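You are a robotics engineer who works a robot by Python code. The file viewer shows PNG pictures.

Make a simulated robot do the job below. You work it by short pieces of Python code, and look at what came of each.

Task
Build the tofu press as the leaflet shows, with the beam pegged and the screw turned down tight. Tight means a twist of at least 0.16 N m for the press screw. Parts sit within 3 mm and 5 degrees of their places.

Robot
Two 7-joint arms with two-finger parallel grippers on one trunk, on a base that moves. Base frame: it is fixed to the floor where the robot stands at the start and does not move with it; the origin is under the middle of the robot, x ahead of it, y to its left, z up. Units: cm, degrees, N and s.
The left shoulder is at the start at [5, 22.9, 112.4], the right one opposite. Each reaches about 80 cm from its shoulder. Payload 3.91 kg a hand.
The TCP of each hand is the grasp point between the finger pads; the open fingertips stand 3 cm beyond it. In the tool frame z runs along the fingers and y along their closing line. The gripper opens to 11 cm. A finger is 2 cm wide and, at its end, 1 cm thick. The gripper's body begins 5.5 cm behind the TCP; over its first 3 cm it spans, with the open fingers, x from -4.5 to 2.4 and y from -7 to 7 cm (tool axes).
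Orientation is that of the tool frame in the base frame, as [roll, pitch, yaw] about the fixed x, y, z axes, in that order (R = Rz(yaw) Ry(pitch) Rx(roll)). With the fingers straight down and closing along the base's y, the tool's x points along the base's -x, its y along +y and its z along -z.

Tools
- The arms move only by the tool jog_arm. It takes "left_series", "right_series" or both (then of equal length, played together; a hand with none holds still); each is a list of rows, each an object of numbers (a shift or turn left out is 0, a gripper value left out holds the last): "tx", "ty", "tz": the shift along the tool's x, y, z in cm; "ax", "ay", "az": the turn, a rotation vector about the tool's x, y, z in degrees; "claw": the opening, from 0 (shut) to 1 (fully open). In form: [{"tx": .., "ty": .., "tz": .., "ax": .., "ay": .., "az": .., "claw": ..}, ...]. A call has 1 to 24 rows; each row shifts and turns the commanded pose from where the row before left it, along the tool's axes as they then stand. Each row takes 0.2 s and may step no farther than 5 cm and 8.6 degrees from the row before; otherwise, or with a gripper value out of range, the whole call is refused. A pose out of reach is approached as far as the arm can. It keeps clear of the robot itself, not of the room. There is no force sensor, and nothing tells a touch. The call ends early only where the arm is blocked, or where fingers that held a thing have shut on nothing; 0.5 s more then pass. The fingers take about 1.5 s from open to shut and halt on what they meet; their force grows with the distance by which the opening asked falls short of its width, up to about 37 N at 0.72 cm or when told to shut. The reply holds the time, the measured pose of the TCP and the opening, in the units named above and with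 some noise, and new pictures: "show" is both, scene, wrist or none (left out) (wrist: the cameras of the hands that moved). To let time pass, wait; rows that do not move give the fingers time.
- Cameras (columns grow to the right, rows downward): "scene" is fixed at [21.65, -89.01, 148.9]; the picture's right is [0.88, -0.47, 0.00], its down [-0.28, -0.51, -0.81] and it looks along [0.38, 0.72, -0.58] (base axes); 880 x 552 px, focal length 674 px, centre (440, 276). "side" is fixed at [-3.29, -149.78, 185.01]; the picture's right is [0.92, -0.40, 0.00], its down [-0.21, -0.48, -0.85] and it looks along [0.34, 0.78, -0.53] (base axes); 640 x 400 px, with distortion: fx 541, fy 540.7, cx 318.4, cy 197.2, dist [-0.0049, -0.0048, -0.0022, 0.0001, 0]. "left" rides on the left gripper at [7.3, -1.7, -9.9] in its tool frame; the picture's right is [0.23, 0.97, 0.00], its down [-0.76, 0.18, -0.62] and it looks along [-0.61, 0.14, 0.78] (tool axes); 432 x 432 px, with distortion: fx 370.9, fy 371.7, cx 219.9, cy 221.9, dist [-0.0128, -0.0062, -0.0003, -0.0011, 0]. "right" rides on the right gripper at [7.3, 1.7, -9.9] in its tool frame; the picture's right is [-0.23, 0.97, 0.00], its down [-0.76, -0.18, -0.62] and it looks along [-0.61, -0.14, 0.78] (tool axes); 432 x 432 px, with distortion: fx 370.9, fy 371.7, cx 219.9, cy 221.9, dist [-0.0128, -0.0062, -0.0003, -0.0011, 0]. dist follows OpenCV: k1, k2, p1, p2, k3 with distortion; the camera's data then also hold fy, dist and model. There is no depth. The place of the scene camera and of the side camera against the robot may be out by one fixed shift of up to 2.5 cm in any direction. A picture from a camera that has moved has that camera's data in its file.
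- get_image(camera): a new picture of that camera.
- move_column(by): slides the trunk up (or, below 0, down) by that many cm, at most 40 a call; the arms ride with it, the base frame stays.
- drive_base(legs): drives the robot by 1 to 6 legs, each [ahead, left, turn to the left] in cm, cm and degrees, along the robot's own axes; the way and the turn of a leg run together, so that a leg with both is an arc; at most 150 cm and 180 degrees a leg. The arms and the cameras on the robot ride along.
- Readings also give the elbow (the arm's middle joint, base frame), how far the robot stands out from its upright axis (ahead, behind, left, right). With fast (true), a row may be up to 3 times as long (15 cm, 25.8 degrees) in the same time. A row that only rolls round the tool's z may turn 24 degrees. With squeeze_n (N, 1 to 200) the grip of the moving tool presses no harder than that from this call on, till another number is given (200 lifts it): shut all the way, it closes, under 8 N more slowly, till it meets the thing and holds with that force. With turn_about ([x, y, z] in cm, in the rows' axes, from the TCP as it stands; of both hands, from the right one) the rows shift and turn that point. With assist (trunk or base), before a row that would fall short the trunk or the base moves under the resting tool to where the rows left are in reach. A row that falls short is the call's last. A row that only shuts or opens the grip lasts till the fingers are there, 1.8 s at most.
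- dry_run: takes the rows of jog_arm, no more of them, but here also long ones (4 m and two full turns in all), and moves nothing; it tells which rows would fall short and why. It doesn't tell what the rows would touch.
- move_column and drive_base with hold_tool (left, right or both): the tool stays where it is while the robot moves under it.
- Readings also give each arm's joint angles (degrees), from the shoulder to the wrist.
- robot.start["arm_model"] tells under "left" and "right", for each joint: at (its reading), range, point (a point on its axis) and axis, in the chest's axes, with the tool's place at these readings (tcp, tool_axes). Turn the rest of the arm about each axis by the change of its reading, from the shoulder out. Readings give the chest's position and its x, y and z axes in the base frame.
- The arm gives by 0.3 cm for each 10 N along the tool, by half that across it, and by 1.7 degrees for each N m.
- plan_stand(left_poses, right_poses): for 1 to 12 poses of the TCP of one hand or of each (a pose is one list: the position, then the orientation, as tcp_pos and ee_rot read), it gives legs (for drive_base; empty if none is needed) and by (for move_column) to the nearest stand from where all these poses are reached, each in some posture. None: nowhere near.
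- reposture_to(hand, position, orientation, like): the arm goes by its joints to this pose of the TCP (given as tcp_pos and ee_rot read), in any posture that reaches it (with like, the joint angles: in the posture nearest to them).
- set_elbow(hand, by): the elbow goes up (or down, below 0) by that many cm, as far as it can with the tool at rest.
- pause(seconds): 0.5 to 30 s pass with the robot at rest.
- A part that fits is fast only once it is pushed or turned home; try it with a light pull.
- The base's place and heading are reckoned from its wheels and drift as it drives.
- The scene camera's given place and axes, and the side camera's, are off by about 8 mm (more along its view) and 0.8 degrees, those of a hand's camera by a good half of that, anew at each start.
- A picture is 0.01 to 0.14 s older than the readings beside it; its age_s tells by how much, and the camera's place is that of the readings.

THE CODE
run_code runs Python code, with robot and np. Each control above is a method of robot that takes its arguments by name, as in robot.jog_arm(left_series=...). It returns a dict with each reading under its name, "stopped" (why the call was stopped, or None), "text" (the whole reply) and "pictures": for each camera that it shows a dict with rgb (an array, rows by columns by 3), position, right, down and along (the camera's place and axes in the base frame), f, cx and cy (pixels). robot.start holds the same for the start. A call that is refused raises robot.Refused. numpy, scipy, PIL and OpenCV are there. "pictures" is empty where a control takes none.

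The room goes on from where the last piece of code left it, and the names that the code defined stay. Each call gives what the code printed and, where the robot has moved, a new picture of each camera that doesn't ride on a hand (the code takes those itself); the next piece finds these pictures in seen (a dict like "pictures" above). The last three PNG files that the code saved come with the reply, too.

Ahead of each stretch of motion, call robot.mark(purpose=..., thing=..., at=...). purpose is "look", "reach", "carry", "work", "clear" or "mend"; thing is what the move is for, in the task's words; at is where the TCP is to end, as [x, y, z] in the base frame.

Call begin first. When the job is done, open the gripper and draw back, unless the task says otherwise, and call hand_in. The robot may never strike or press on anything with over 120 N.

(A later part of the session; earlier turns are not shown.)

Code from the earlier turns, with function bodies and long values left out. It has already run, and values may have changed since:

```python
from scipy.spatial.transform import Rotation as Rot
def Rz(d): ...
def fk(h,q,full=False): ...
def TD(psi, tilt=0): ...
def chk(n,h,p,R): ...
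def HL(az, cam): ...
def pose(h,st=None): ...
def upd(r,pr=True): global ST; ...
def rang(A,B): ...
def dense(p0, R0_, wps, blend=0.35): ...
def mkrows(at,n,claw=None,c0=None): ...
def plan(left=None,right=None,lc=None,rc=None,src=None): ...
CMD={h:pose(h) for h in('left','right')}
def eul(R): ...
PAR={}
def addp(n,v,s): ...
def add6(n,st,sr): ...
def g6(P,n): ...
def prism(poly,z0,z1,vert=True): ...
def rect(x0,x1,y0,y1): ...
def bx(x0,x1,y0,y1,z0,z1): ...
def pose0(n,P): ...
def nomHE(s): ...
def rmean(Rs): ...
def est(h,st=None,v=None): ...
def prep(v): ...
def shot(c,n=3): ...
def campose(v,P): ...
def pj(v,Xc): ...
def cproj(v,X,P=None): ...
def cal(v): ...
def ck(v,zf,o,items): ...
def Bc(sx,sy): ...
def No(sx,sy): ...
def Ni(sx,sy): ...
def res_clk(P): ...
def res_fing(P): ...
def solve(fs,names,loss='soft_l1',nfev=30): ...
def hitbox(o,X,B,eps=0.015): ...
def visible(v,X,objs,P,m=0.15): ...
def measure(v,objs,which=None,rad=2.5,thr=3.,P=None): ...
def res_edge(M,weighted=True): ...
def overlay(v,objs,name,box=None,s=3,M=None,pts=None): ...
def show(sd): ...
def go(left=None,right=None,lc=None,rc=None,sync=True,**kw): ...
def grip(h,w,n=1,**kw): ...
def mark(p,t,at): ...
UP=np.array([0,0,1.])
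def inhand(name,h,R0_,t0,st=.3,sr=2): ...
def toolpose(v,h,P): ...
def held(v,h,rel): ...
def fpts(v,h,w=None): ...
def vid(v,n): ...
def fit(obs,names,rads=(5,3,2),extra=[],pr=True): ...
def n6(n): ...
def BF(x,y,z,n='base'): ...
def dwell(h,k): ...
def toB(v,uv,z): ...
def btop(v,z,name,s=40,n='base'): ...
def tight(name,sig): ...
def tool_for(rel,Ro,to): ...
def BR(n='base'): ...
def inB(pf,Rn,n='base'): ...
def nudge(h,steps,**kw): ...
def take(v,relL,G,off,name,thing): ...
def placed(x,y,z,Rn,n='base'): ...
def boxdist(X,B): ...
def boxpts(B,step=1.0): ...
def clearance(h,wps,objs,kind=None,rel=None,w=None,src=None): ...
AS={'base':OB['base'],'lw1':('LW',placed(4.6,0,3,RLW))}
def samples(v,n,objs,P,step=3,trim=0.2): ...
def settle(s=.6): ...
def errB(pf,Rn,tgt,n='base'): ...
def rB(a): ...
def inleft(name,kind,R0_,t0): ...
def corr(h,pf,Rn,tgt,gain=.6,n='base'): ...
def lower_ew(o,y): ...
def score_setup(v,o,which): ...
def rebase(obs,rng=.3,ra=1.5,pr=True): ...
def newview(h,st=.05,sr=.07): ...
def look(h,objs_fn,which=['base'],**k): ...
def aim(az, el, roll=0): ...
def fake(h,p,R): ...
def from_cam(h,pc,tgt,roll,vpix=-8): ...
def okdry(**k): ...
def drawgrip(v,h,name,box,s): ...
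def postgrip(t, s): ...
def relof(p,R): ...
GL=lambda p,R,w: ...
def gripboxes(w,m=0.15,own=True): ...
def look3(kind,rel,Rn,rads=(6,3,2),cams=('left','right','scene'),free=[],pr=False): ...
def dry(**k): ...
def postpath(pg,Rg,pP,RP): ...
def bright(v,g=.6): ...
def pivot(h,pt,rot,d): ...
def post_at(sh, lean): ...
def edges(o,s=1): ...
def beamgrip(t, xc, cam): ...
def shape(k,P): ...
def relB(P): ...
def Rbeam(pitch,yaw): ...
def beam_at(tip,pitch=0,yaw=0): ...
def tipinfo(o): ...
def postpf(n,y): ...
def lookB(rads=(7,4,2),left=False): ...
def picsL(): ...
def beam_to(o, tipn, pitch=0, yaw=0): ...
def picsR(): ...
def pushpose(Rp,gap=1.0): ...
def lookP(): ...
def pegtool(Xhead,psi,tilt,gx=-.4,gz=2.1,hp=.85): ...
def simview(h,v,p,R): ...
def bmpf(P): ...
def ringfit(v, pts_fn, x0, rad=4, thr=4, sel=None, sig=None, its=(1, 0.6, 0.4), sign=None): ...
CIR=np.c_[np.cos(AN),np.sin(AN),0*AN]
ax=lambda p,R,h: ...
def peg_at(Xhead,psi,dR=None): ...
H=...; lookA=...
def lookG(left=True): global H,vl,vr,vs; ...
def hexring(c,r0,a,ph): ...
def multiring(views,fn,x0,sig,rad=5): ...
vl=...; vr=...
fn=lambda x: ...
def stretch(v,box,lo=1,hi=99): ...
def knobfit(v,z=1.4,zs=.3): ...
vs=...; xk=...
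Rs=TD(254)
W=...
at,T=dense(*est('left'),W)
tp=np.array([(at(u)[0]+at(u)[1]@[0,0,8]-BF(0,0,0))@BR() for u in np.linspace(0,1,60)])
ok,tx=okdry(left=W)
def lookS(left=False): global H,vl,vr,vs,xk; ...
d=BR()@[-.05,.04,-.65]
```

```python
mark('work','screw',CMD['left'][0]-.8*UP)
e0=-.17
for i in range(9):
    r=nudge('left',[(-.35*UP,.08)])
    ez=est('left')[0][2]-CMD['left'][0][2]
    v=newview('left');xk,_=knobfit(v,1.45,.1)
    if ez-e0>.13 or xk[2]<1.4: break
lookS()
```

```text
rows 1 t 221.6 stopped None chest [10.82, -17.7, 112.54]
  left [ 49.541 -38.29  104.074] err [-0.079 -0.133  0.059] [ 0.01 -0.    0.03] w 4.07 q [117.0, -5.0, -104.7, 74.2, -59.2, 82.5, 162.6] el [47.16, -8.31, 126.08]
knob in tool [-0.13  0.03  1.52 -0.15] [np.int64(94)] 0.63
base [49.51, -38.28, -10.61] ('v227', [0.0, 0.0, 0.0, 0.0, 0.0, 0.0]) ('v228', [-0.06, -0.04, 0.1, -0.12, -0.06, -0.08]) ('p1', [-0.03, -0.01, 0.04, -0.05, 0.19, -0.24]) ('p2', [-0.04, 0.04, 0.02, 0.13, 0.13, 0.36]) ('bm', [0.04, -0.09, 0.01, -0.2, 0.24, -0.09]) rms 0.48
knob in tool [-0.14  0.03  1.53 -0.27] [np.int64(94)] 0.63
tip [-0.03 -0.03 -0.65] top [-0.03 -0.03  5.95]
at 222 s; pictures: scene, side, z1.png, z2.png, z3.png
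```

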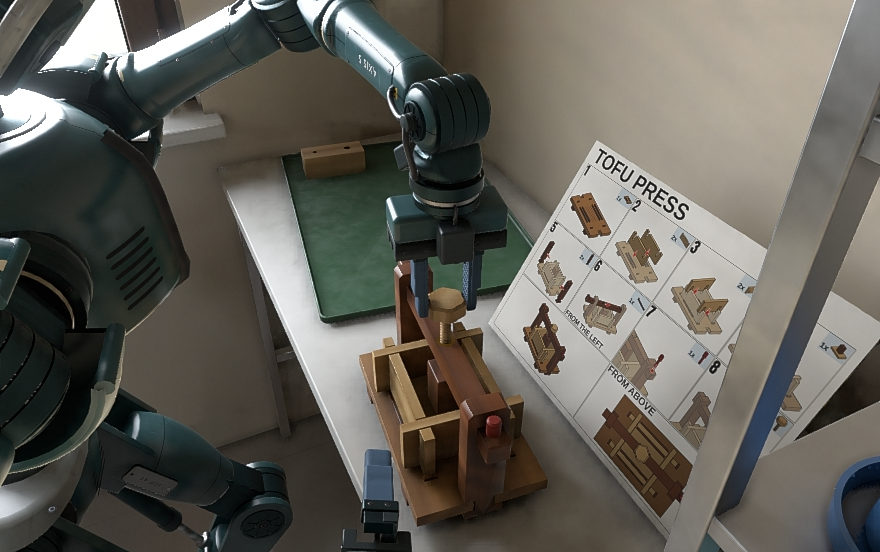

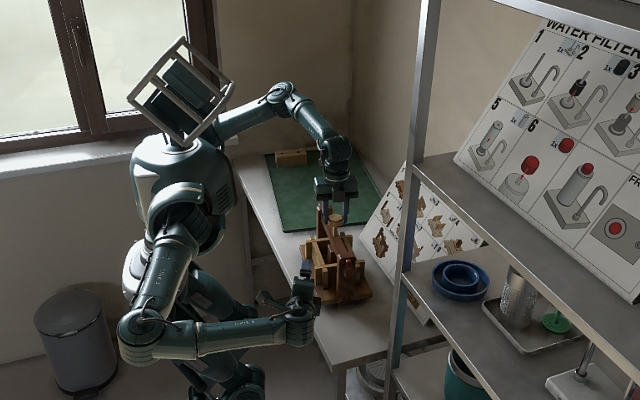

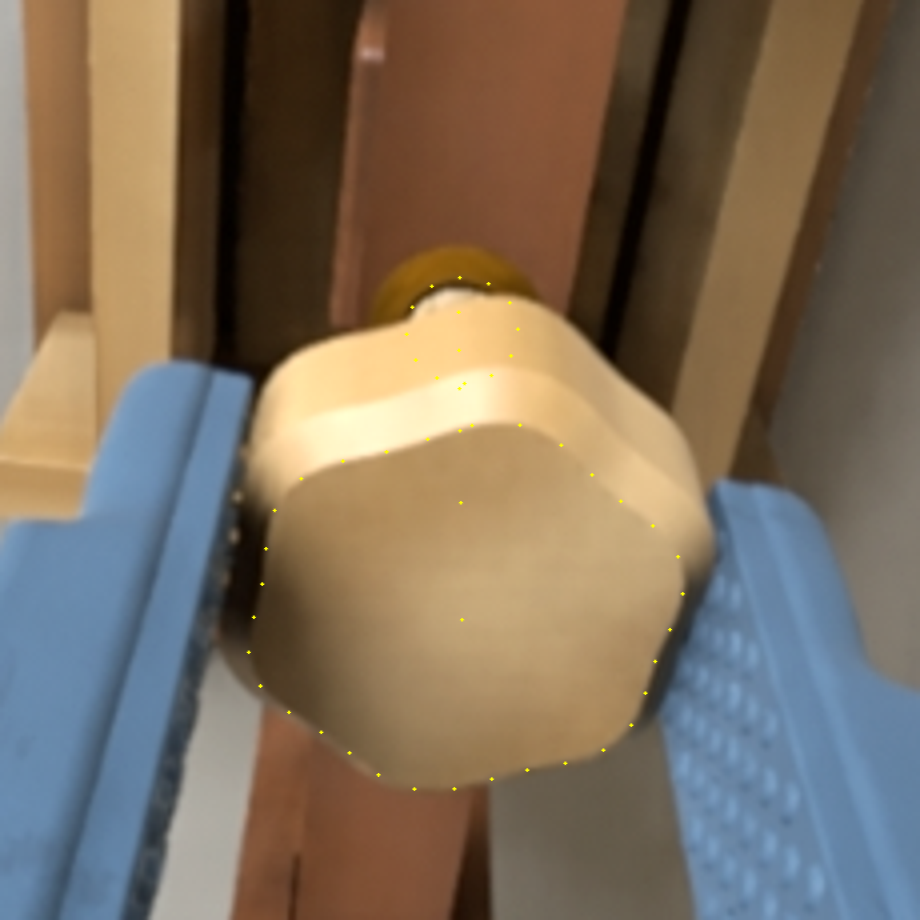

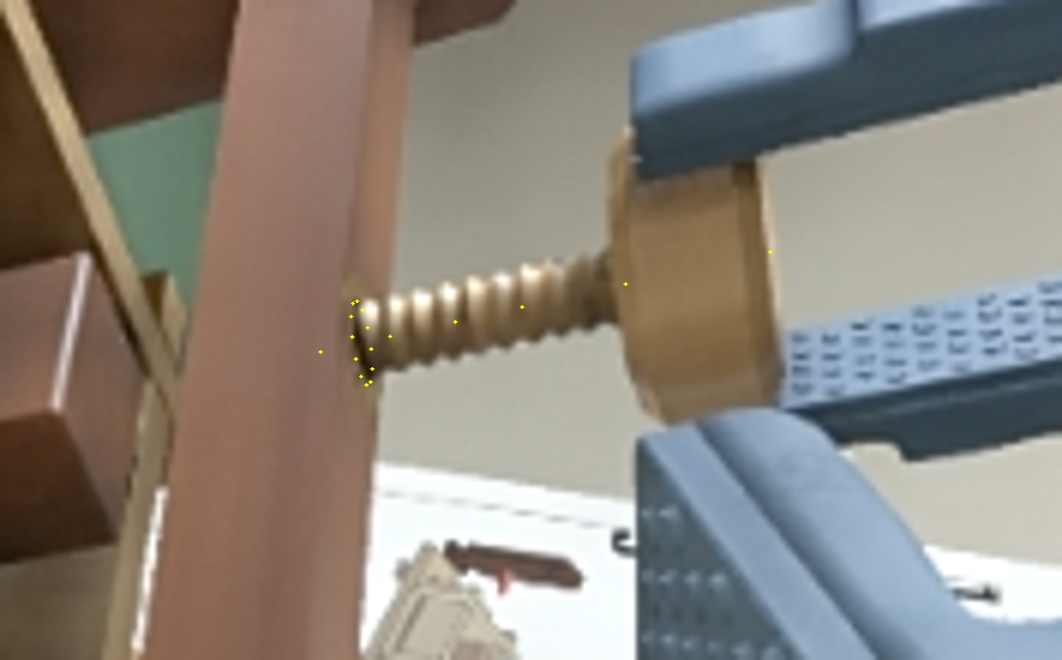

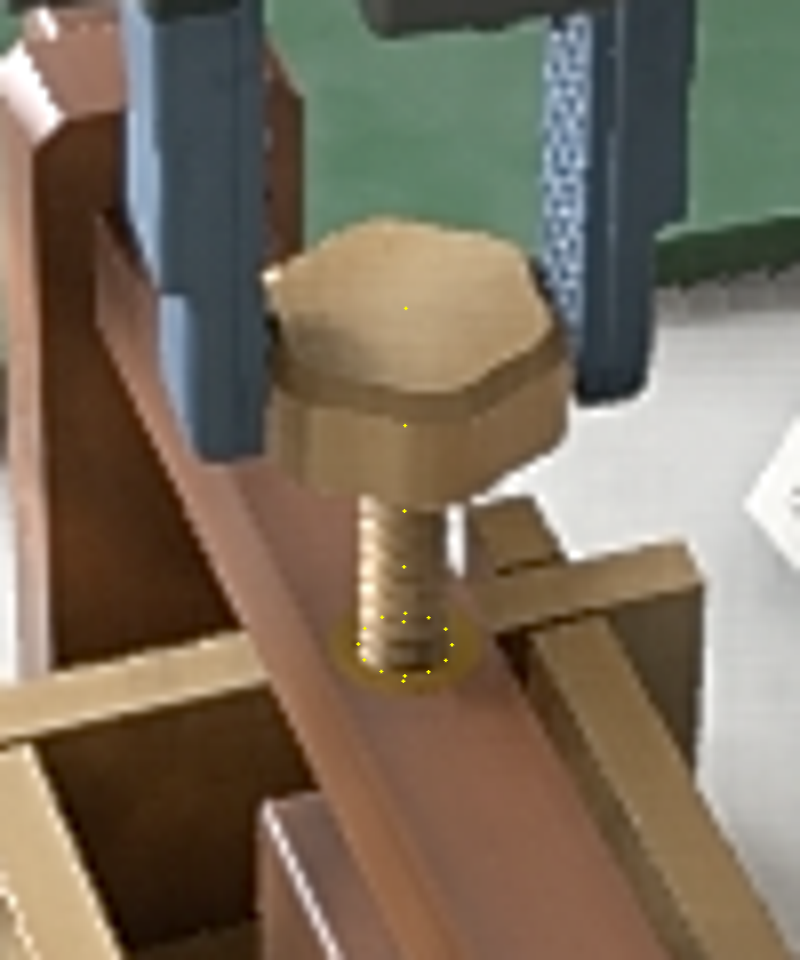

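```python
TURNED=[0.]
def roll(deg,dz=0,n=None,c=(0,0),dw=(0,0,0),claw=None,pre=[],post=[],**kw):
    # deg>0: clockwise seen from above; dz>0: down; dw: extra shift in world axes
    n=n or int(np.ceil(abs(deg)/23.5));p,R=CMD['left'];rows=list(pre);c=np.r_[c,0]
    for i in range(n):
        Q=Rz(deg/n);t=c-Q@c+[0,0,dz/n]+R.T@np.array(dw,float)/n
        row=dict(tx=float(t[0]),ty=float(t[1]),tz=float(t[2]),az=float(deg/n))
        if claw is not None: row['claw']=float(claw/11)
        rows.append(row);p=p+R@t;R=R@Q
    r=robot.jog_arm(left_series=rows+list(post),**kw);upd(r,False);CMD['left']=est('left') if r['stopped'] else (p,R)
    pe,Re=est('left')
    print('t',r['t'],r['stopped'],'TCP_B',((pe-BF(0,0,0))@BR()).round(2),'err',(pe-p).round(2),np.degrees(Rot.from_matrix(Re@R.T).as_rotvec()).round(2),'w',r['left_width'],'q',r['left_joint angles'],'chest',r['chest position'])
    if r['stopped']: print(r['text'])
    return r
print(((est('left')[0]-BF(0,0,0))@BR()).round(2))
mark('work','screw',CMD['left'][0]-.1*UP)
try: r=roll(90,.1,6,c=(-.1,.02))
except robot.Refused as e:
    print('refused',e);r=roll(90,.1,11,c=(-.1,.02))
TURNED[0]+=90
lookS()
```

```text
[ 0.03  0.   18.91]
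t 223.1 None TCP_B [ 0.16 -0.09 18.73] err [-0.06 -0.13 -0.02] [0.04 0.27 0.03] w 4.07 q [109.4, -3.9, -95.3, 73.7, -69.3, 89.3, 75.6] chest [10.83, -17.71, 112.53]
base [49.52, -38.29, -10.63] ('v229', [0.0, 0.0, 0.0, 0.0, 0.0, 0.0]) ('v230', [-0.07, -0.03, 0.11, -0.12, -0.03, -0.1]) ('p1', [-0.03, -0.01, 0.04, -0.12, 0.33, -0.37]) ('p2', [-0.04, 0.06, 0.01, 0.11, 0.52, 0.08]) ('bm', [0.06, -0.07, 0.01, -0.19, 0.21, -0.02]) rms 0.47
knob in tool [-0.09  0.01  1.42 -1.09] [np.int64(92)] 0.78
tip [-0.04 -0.   -0.82] top [-0.01 -0.    5.78]
at 223 s; pictures: scene, side, z1.png, z2.png, z3.png
```

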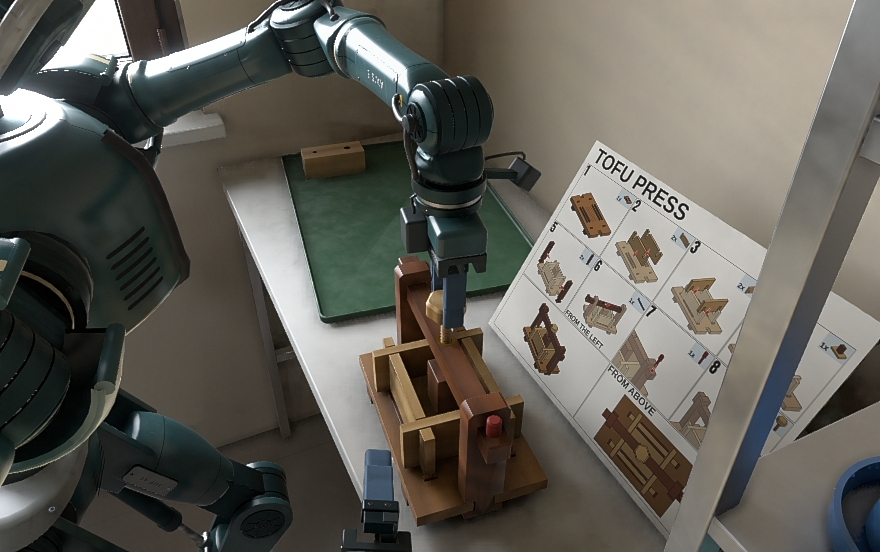

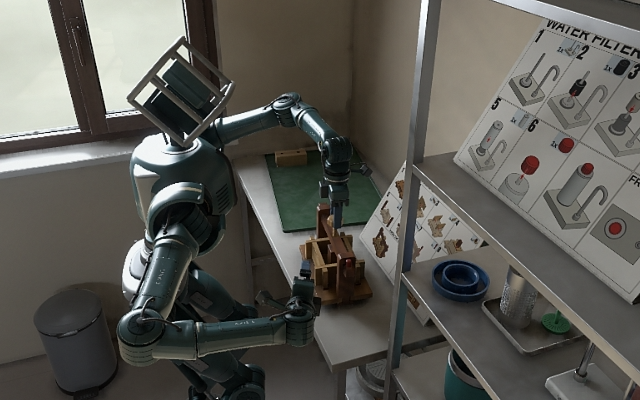

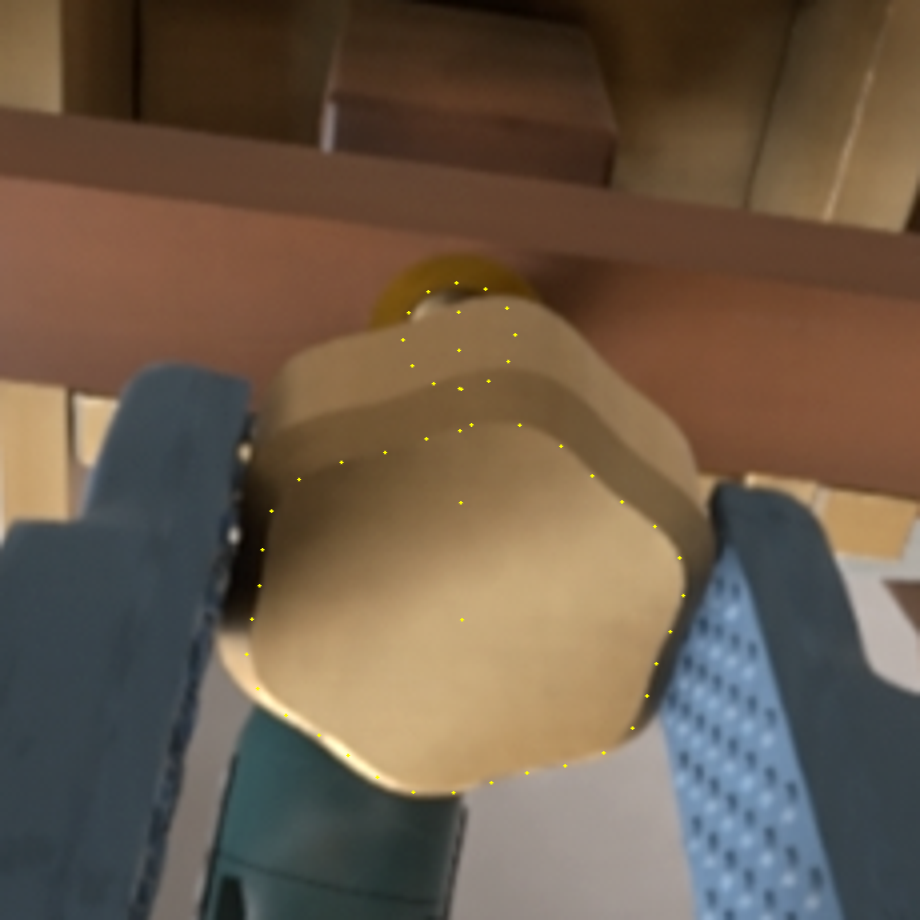

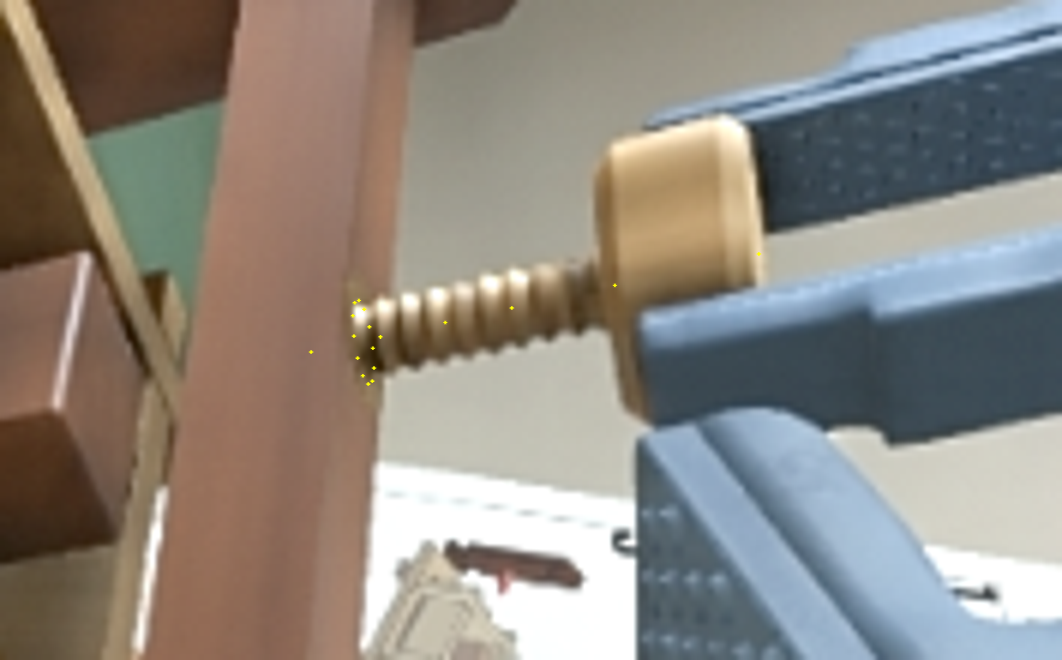

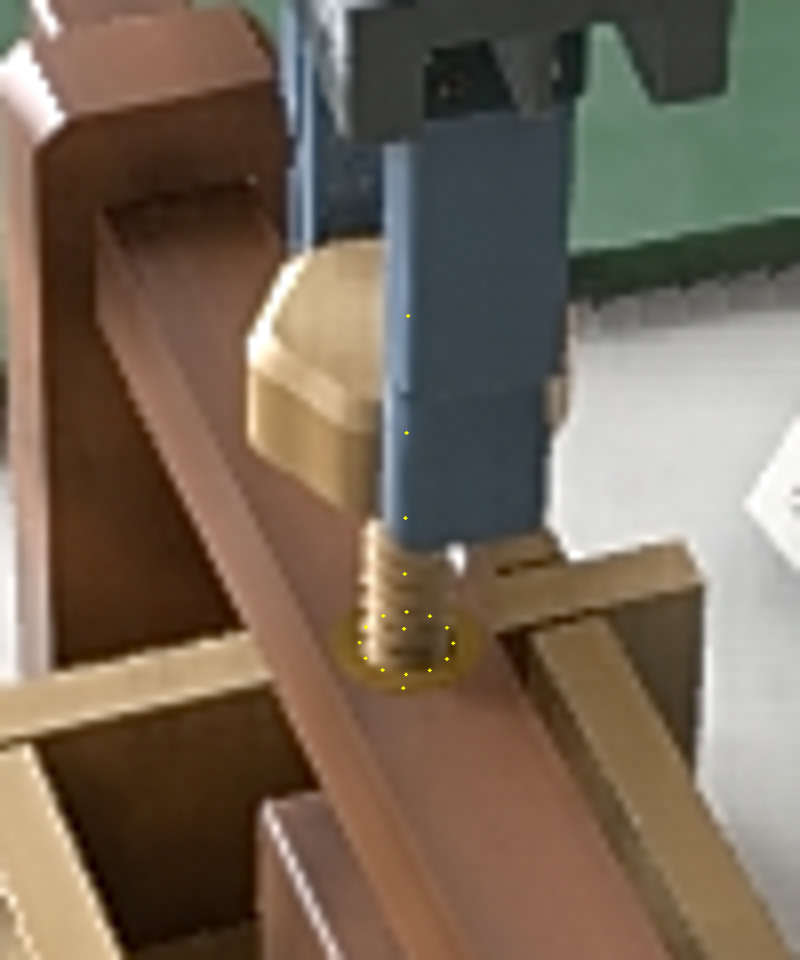

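```python
mark('work','screw',CMD['left'][0]-.46*UP)
r=roll(238,.46,11,c=(-.1,.02));TURNED[0]+=238
lookS()
```

```text
t 225.8 None TCP_B [-0.02 -0.07 18.17] err [-0.08 -0.19 -0.12] [0.21 0.04 0.26] w 4.07 q [98.7, -4.0, -82.3, 74.6, -83.4, 99.2, -159.1] chest [10.85, -17.71, 112.53]
base [49.52, -38.29, -10.64] ('v231', [0.0, 0.0, 0.0, 0.0, 0.0, 0.0]) ('v232', [-0.07, -0.03, 0.11, -0.12, -0.04, -0.1]) ('p1', [-0.02, -0.02, 0.03, 0.05, 0.14, -0.39]) ('p2', [-0.04, 0.04, 0.03, 0.14, 0.29, 0.31]) ('bm', [0.02, -0.1, 0.02, -0.1, 0.18, 0.03]) rms 0.49
knob in tool [-0.14  0.03  1.54 -0.58] [np.int64(96)] 0.24
tip [-0.06 -0.03 -1.34] top [-0.05 -0.05  5.26]
at 226 s; pictures: scene, side, z1.png, z2.png, z3.png
```

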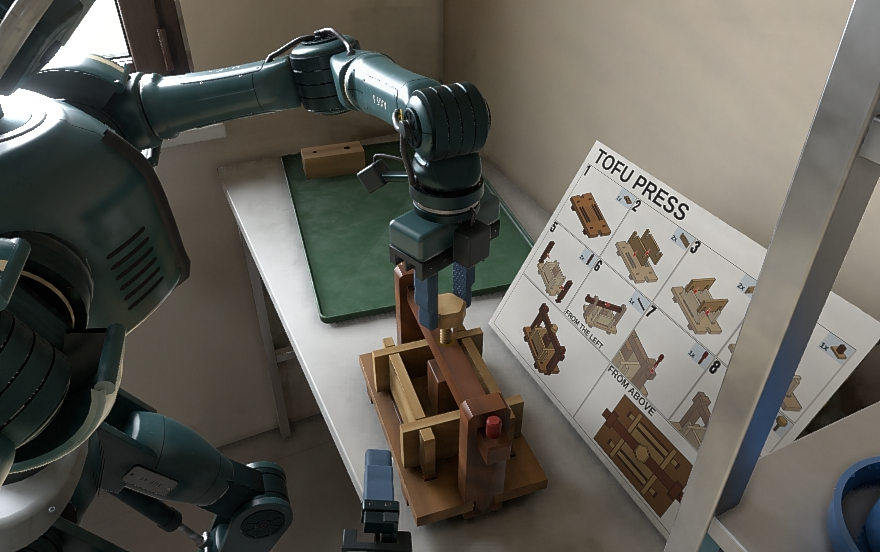

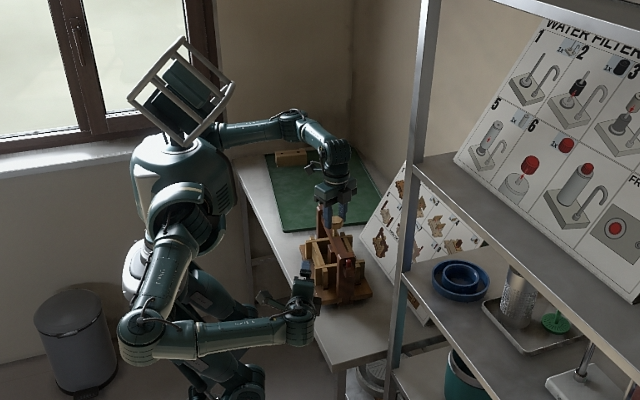

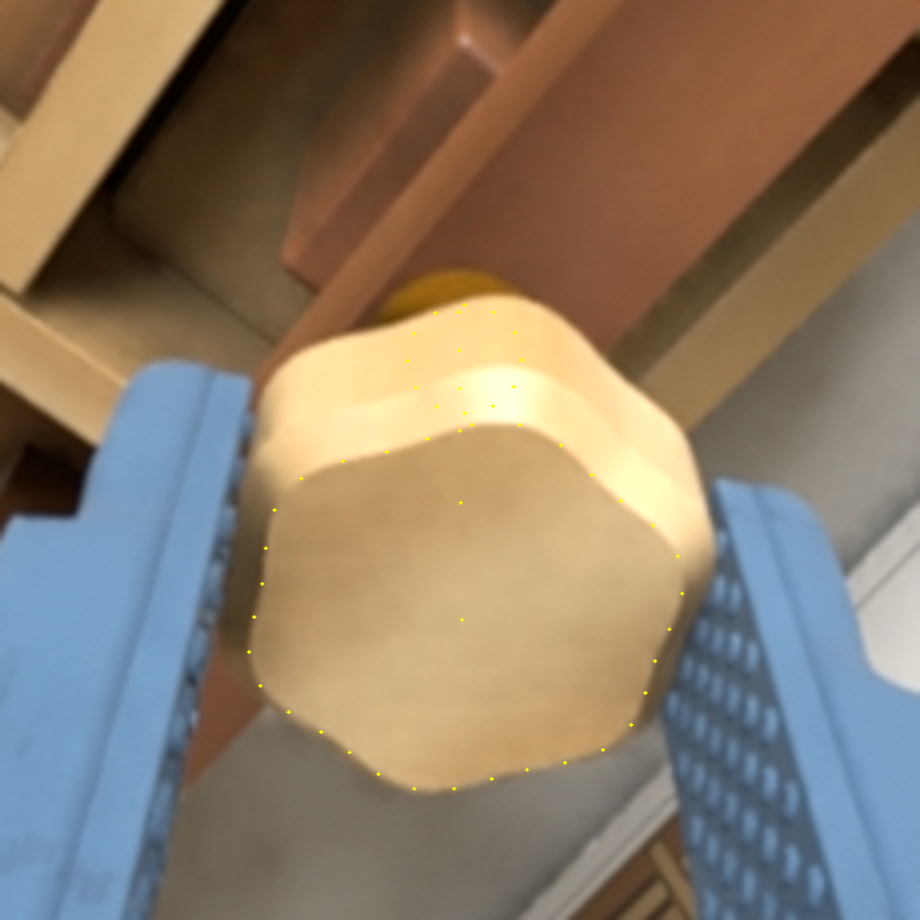

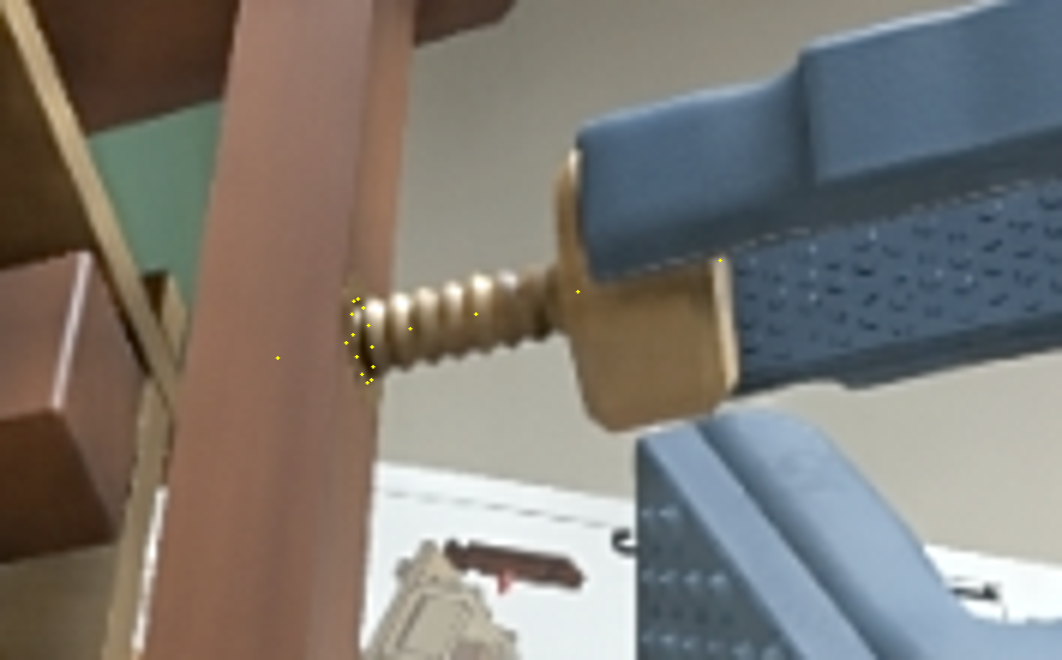

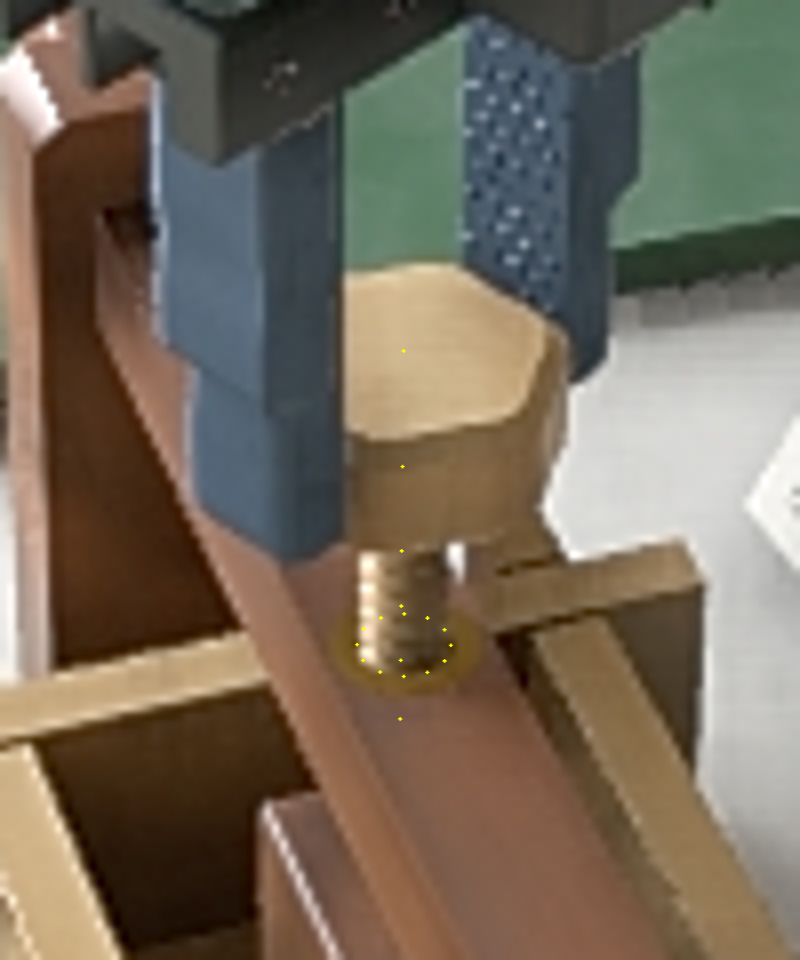

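```python
def regrip(back=300,dw=(0,0,0)):
    mark('reach','screw',CMD['left'][0]+dw)
    r=roll(-back,0,dw=dw,pre=[{'claw':5.7/11}])
    v=newview('left');xk,kp=knobfit(v,1.5,.1)
    return r,xk
def stroke(deg,c,dw=(0,0,0),n=None):
    mark('work','screw',CMD['left'][0]-deg/450*UP)
    r=roll(deg,deg/450,n,c=c,dw=dw,pre=[{'claw':0.}]);TURNED[0]+=deg;return r
r,xk=regrip(300,CMD['left'][1]@[-.1,.02,0])
if not r['stopped'] and abs(xk[1])<.25 and abs(xk[3])<6 and abs(xk[0])<.4:
    r=stroke(300,(xk[0]+.46*(xk[2]-1.5)+.02,.02))
lookS()
```

```text
t 229.3 None TCP_B [ 0.05 -0.13 18.09] err [-0.07 -0.17 -0.2 ] [ 0.12 -0.04  0.05] w 5.65 q [113.3, -4.6, -101.2, 74.4, -64.1, 84.6, 136.4] chest [10.86, -17.73, 112.53]
knob in tool [-0.08 -0.09  1.44 -0.22] [np.int64(96)] 0.36
t 233.2 None TCP_B [-0.09 -0.12 17.38] err [-0.12 -0.13 -0.25] [ 0.11 -0.17  0.11] w 4.08 q [98.1, -4.0, -83.0, 75.1, -83.9, 98.4, -158.9] chest [10.86, -17.73, 112.53]
base [49.52, -38.29, -10.64] ('v234', [0.0, 0.0, 0.0, 0.0, 0.0, 0.0]) ('v235', [-0.06, -0.04, 0.09, -0.1, -0.05, -0.09]) ('p1', [-0.0, -0.02, 0.02, -0.02, 0.06, -0.56]) ('p2', [-0.03, 0.03, 0.03, 0.48, 0.13, 0.23]) ('bm', [-0.02, -0.16, 0.02, -0.06, -0.02, -0.15]) rms 0.47
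knob in tool [-0.07  0.03  1.47 -0.38] [np.int64(96)] 0.36
tip [-0.01 -0.06 -2.15] top [-0.03 -0.07  4.45]
at 233 s; pictures: scene, side, z1.png, z2.png, z3.png
```

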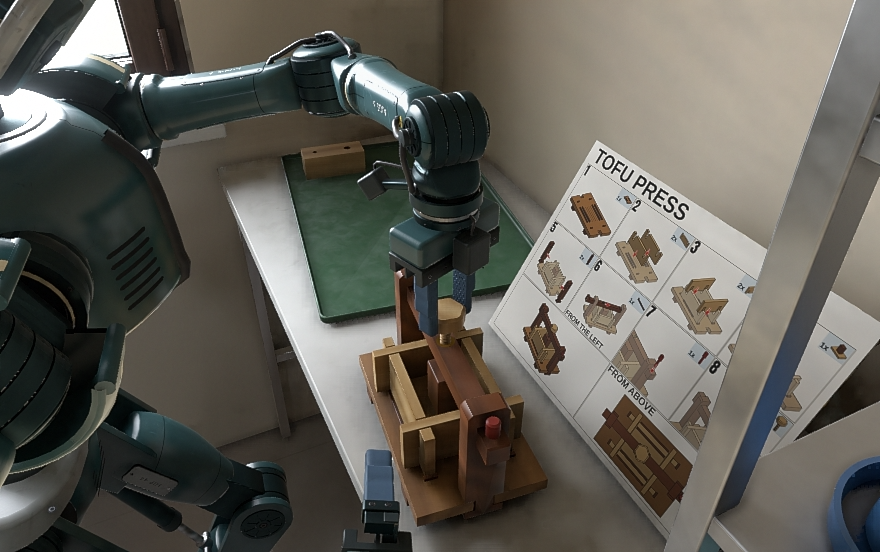

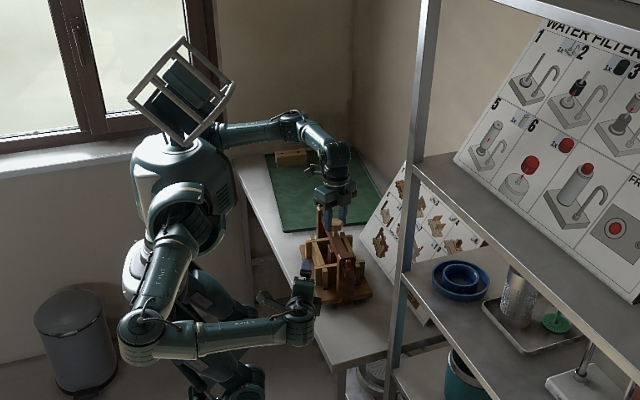

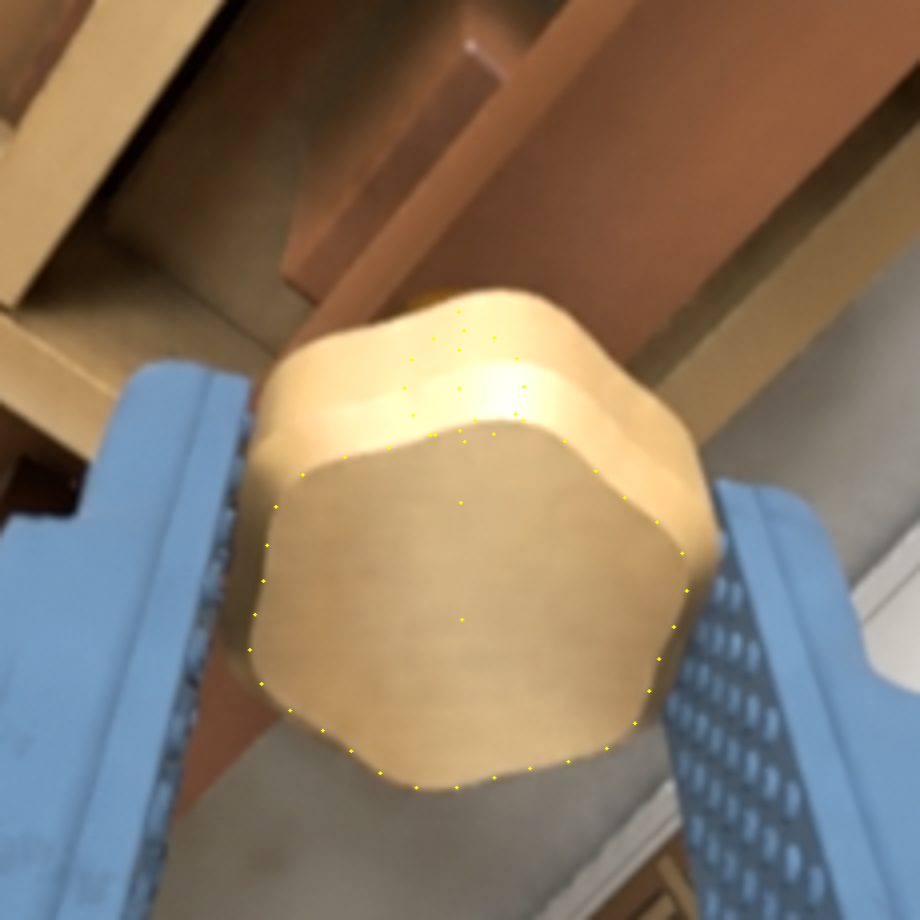

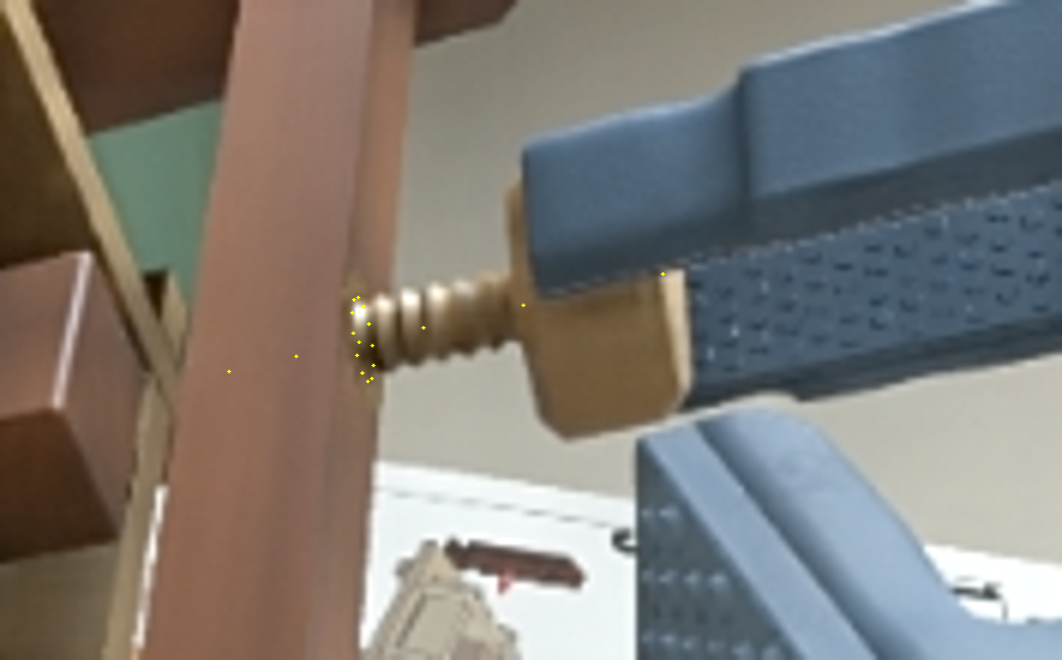

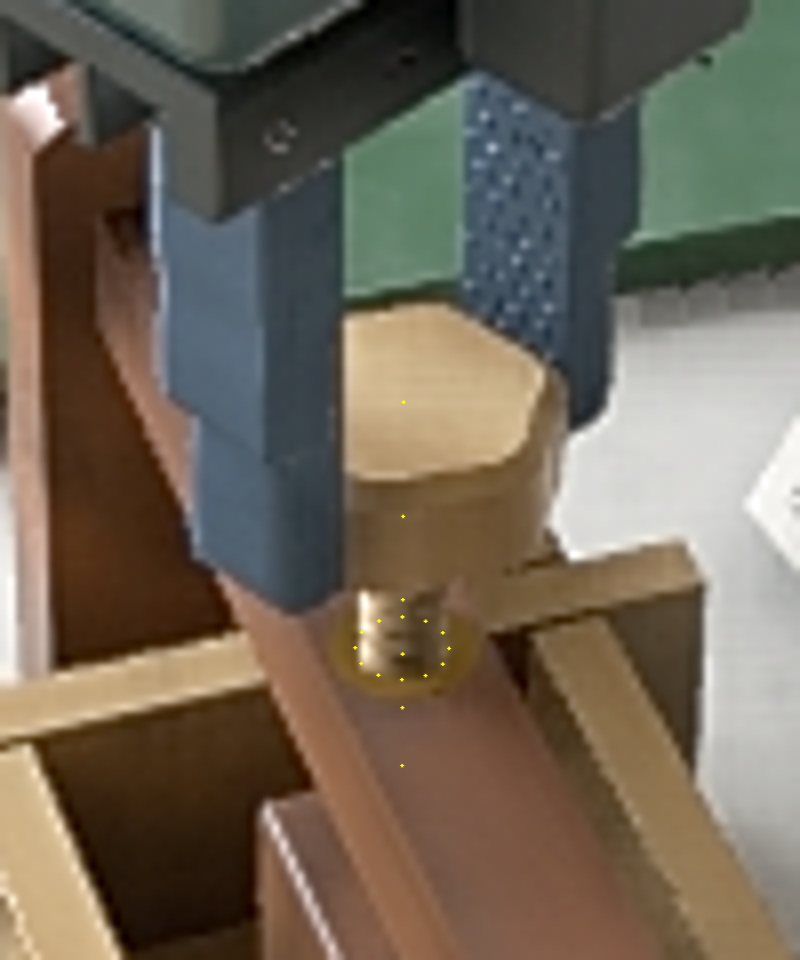

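```python
def lookS2():
    global vl,vr,vs,H,xk
    vl,vr,vs=lookA(False)
    xk,kp=knobfit(vl,1.45,.1)
    pe,Re=toolpose(vl,'left',PAR);Rb_,tb_=bmpf(PAR);H=tb_+Rb_@[0,0,2.39];sx=lambda h:pe+Re@[-.08,0.01,h]
    pts=[BF(0,-.12,z) for z in(7.1,8,9)]
    print('tip_B',((sx(8.03)-BF(0,0,0))@BR()).round(2))
    overlay(bright(vl,.9),{},'z1.png',(110,40,340,270),4,pts=list(kp[::3]))
    overlay(bright(vr,.8),{},'z2.png',(235,60,385,160),7,pts=pts)
for i in range(2):
    r,xk=regrip(300,BR()@[.02,0,0])
    if r['stopped'] or not(abs(xk[1])<.25 and abs(xk[3])<6 and abs(xk[0])<.4): break
    r=stroke(300,(xk[0]+.46*(xk[2]-1.5)+.02,.02),dw=(0,0,-.03))
    lookS2()
    if r['stopped'] or abs(PAR['base_a']+10.64)>.4: break
```

```text
t 236.7 None TCP_B [-0.   -0.1  17.35] err [-0.04 -0.12 -0.28] [ 0.11 -0.07  0.43] w 5.67 q [111.8, -4.4, -100.6, 75.1, -65.8, 84.6, 137.6] chest [10.98, -17.77, 112.59]
knob in tool [-0.1  -0.    1.44 -0.34] [np.int64(94)] 0.47
t 240.9 None TCP_B [-0.03 -0.14 16.77] err [ 0.03 -0.17 -0.15] [ 0.16 -0.16 -0.08] w 4.07 q [97.5, -3.8, -83.6, 75.6, -84.3, 97.7, -158.9] chest [10.97, -17.79, 112.59]
base [49.52, -38.29, -10.65] ('v237', [0.0, 0.0, 0.0, 0.0, 0.0, 0.0]) ('v238', [-0.11, 0.0, 0.09, -0.08, -0.02, -0.06]) ('p1', [-0.02, -0.02, 0.02, -0.2, 0.08, -0.57]) ('p2', [-0.04, 0.04, 0.03, 0.66, 0.05, 0.34]) ('bm', [-0.03, -0.17, 0.01, -0.07, -0.05, -0.13]) rms 0.48
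knob in tool [-0.1   0.03  1.45 -0.52] [np.int64(95)] 0.24
tip_B [ 0.04 -0.18  8.72]
t 244.4 None TCP_B [ 0.02  0.01 16.75] err [ 0.09 -0.03 -0.18] [0.11 0.12 0.11] w 5.66 q [111.4, -4.2, -101.0, 75.5, -65.9, 83.9, 137.4] chest [10.93, -17.59, 112.47]
knob in tool [-0.15  0.08  1.46  0.1 ] [np.int64(96)] 0.39
t 248.3 None TCP_B [-0.2  -0.06 16.09] err [ 0.01 -0.07 -0.14] [0.11 0.05 0.01] w 4.07 q [97.1, -3.7, -84.1, 76.0, -84.4, 97.1, -158.6] chest [10.94, -17.58, 112.47]
base [49.51, -38.29, -10.63] ('v240', [0.0, 0.0, 0.0, 0.0, 0.0, 0.0]) ('v241', [-0.07, -0.08, 0.11, -0.1, -0.04, -0.08]) ('p1', [-0.06, -0.01, 0.02, -0.04, 0.04, -0.47]) ('p2', [-0.04, 0.05, 0.02, 0.66, 0.07, 0.19]) ('bm', [-0.1, -0.19, 0.01, -0.09, 0.06, -0.12]) rms 0.46
knob in tool [-0.14  0.02  1.47 -0.14] [np.int64(95)] 0.22
tip_B [-0.15 -0.18  8.06]
at 248 s; pictures: scene, side, z1.png, z2.png
```

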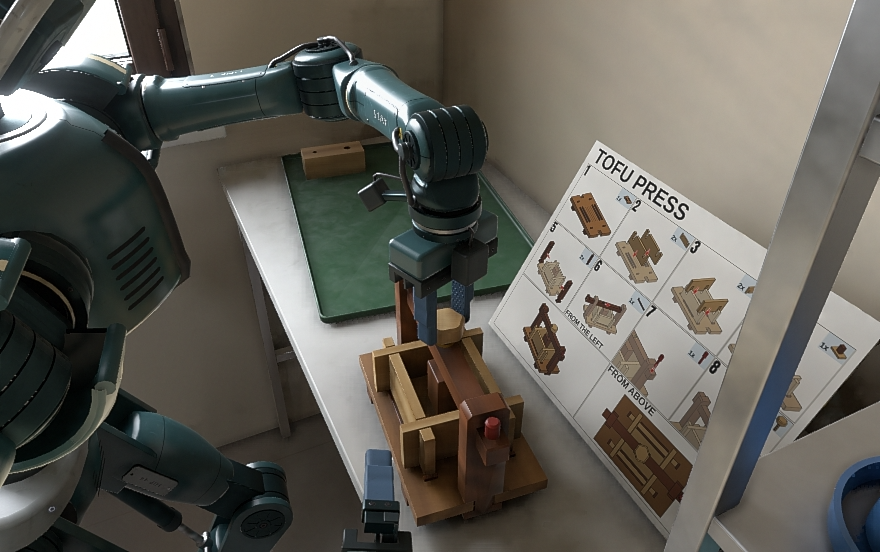

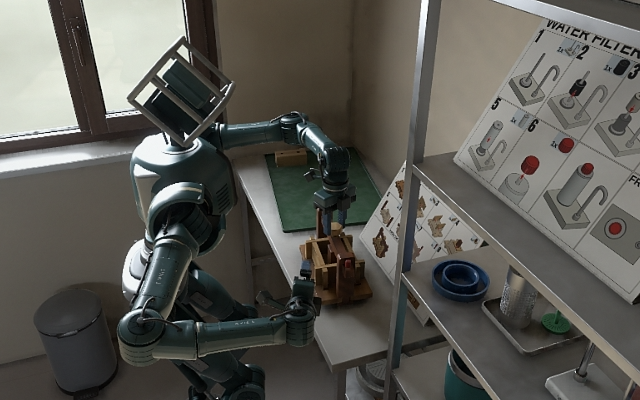

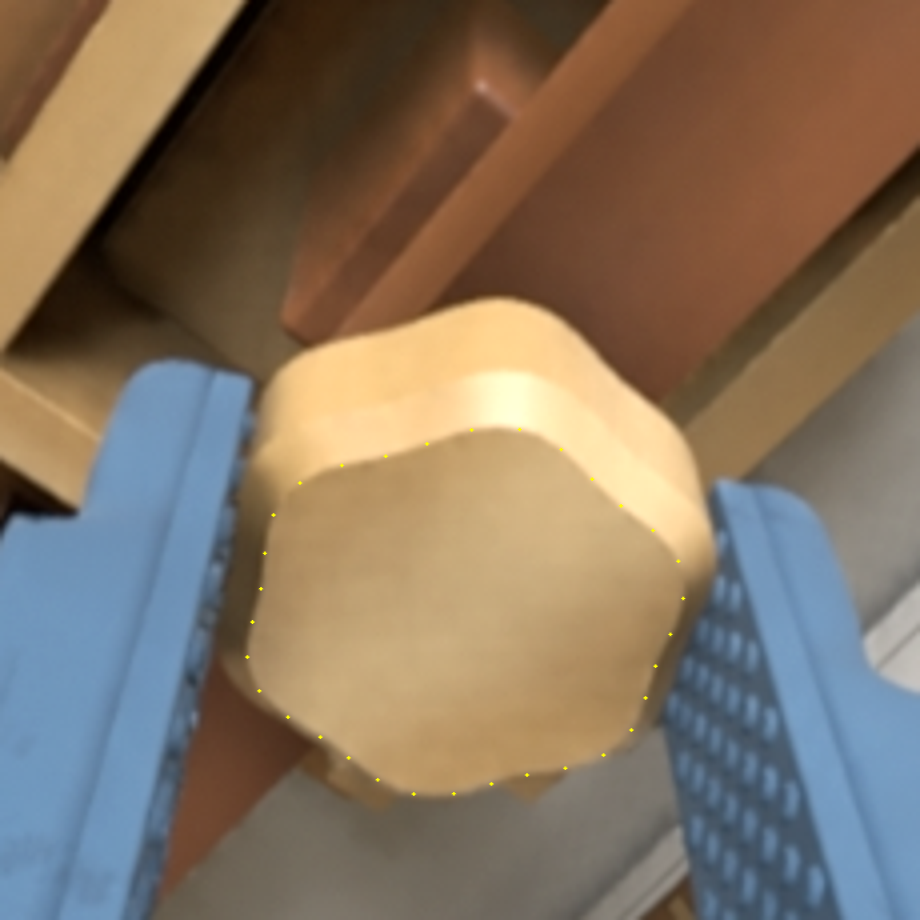

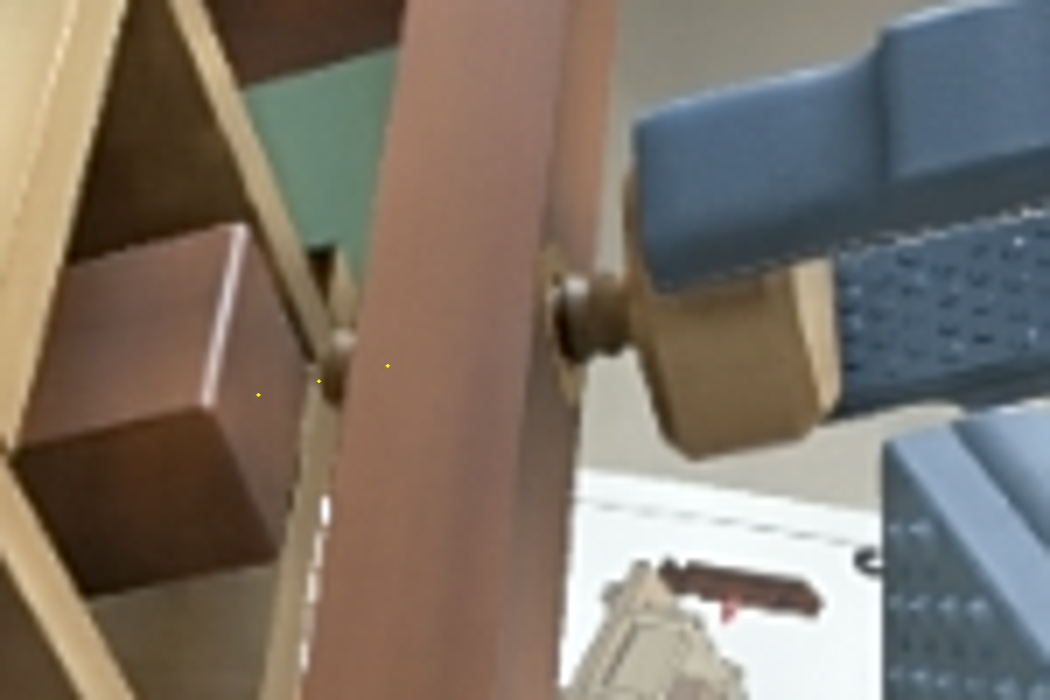

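```python
r,xk=regrip(300,BR()@[.12,-.03,0])
if not r['stopped'] and abs(xk[1])<.25 and abs(xk[3])<6 and abs(xk[0])<.4:
    r=stroke(300,(xk[0]+.46*(xk[2]-1.5)+.02,.02),dw=BR()@[.07,.1,0])
lookS2()
```

```text
t 251.8 None TCP_B [-0.11 -0.17 16.14] err [-0.04 -0.14 -0.09] [ 0.05 -0.05  0.17] w 5.65 q [109.7, -4.2, -99.9, 75.8, -68.1, 84.4, 138.4] chest [10.93, -17.59, 112.45]
knob in tool [-0.04 -0.02  1.46 -0.12] [np.int64(93)] 0.48
t 255.9 None TCP_B [-0.09 -0.05 15.41] err [-0.04 -0.11 -0.16] [ 0.03  0.01 -0.13] w 4.08 q [96.4, -3.5, -84.6, 76.4, -84.9, 96.4, -158.7] chest [10.94, -17.59, 112.45]
base [49.52, -38.29, -10.64] ('v243', [0.0, 0.0, 0.0, 0.0, 0.0, 0.0]) ('v244', [-0.07, -0.09, 0.11, -0.06, 0.02, -0.05]) ('p1', [-0.05, -0.01, 0.02, -0.08, 0.03, -0.72]) ('p2', [-0.04, 0.05, 0.02, 0.27, 0.08, 0.22]) ('bm', [-0.06, -0.1, 0.02, -0.07, 0.06, -0.2]) rms 0.48
knob in tool [-0.07  0.03  1.47  0.02] [np.int64(96)] 0.31
tip_B [-0.05 -0.13  7.38]
at 256 s; pictures: scene, side, z1.png, z2.png
```

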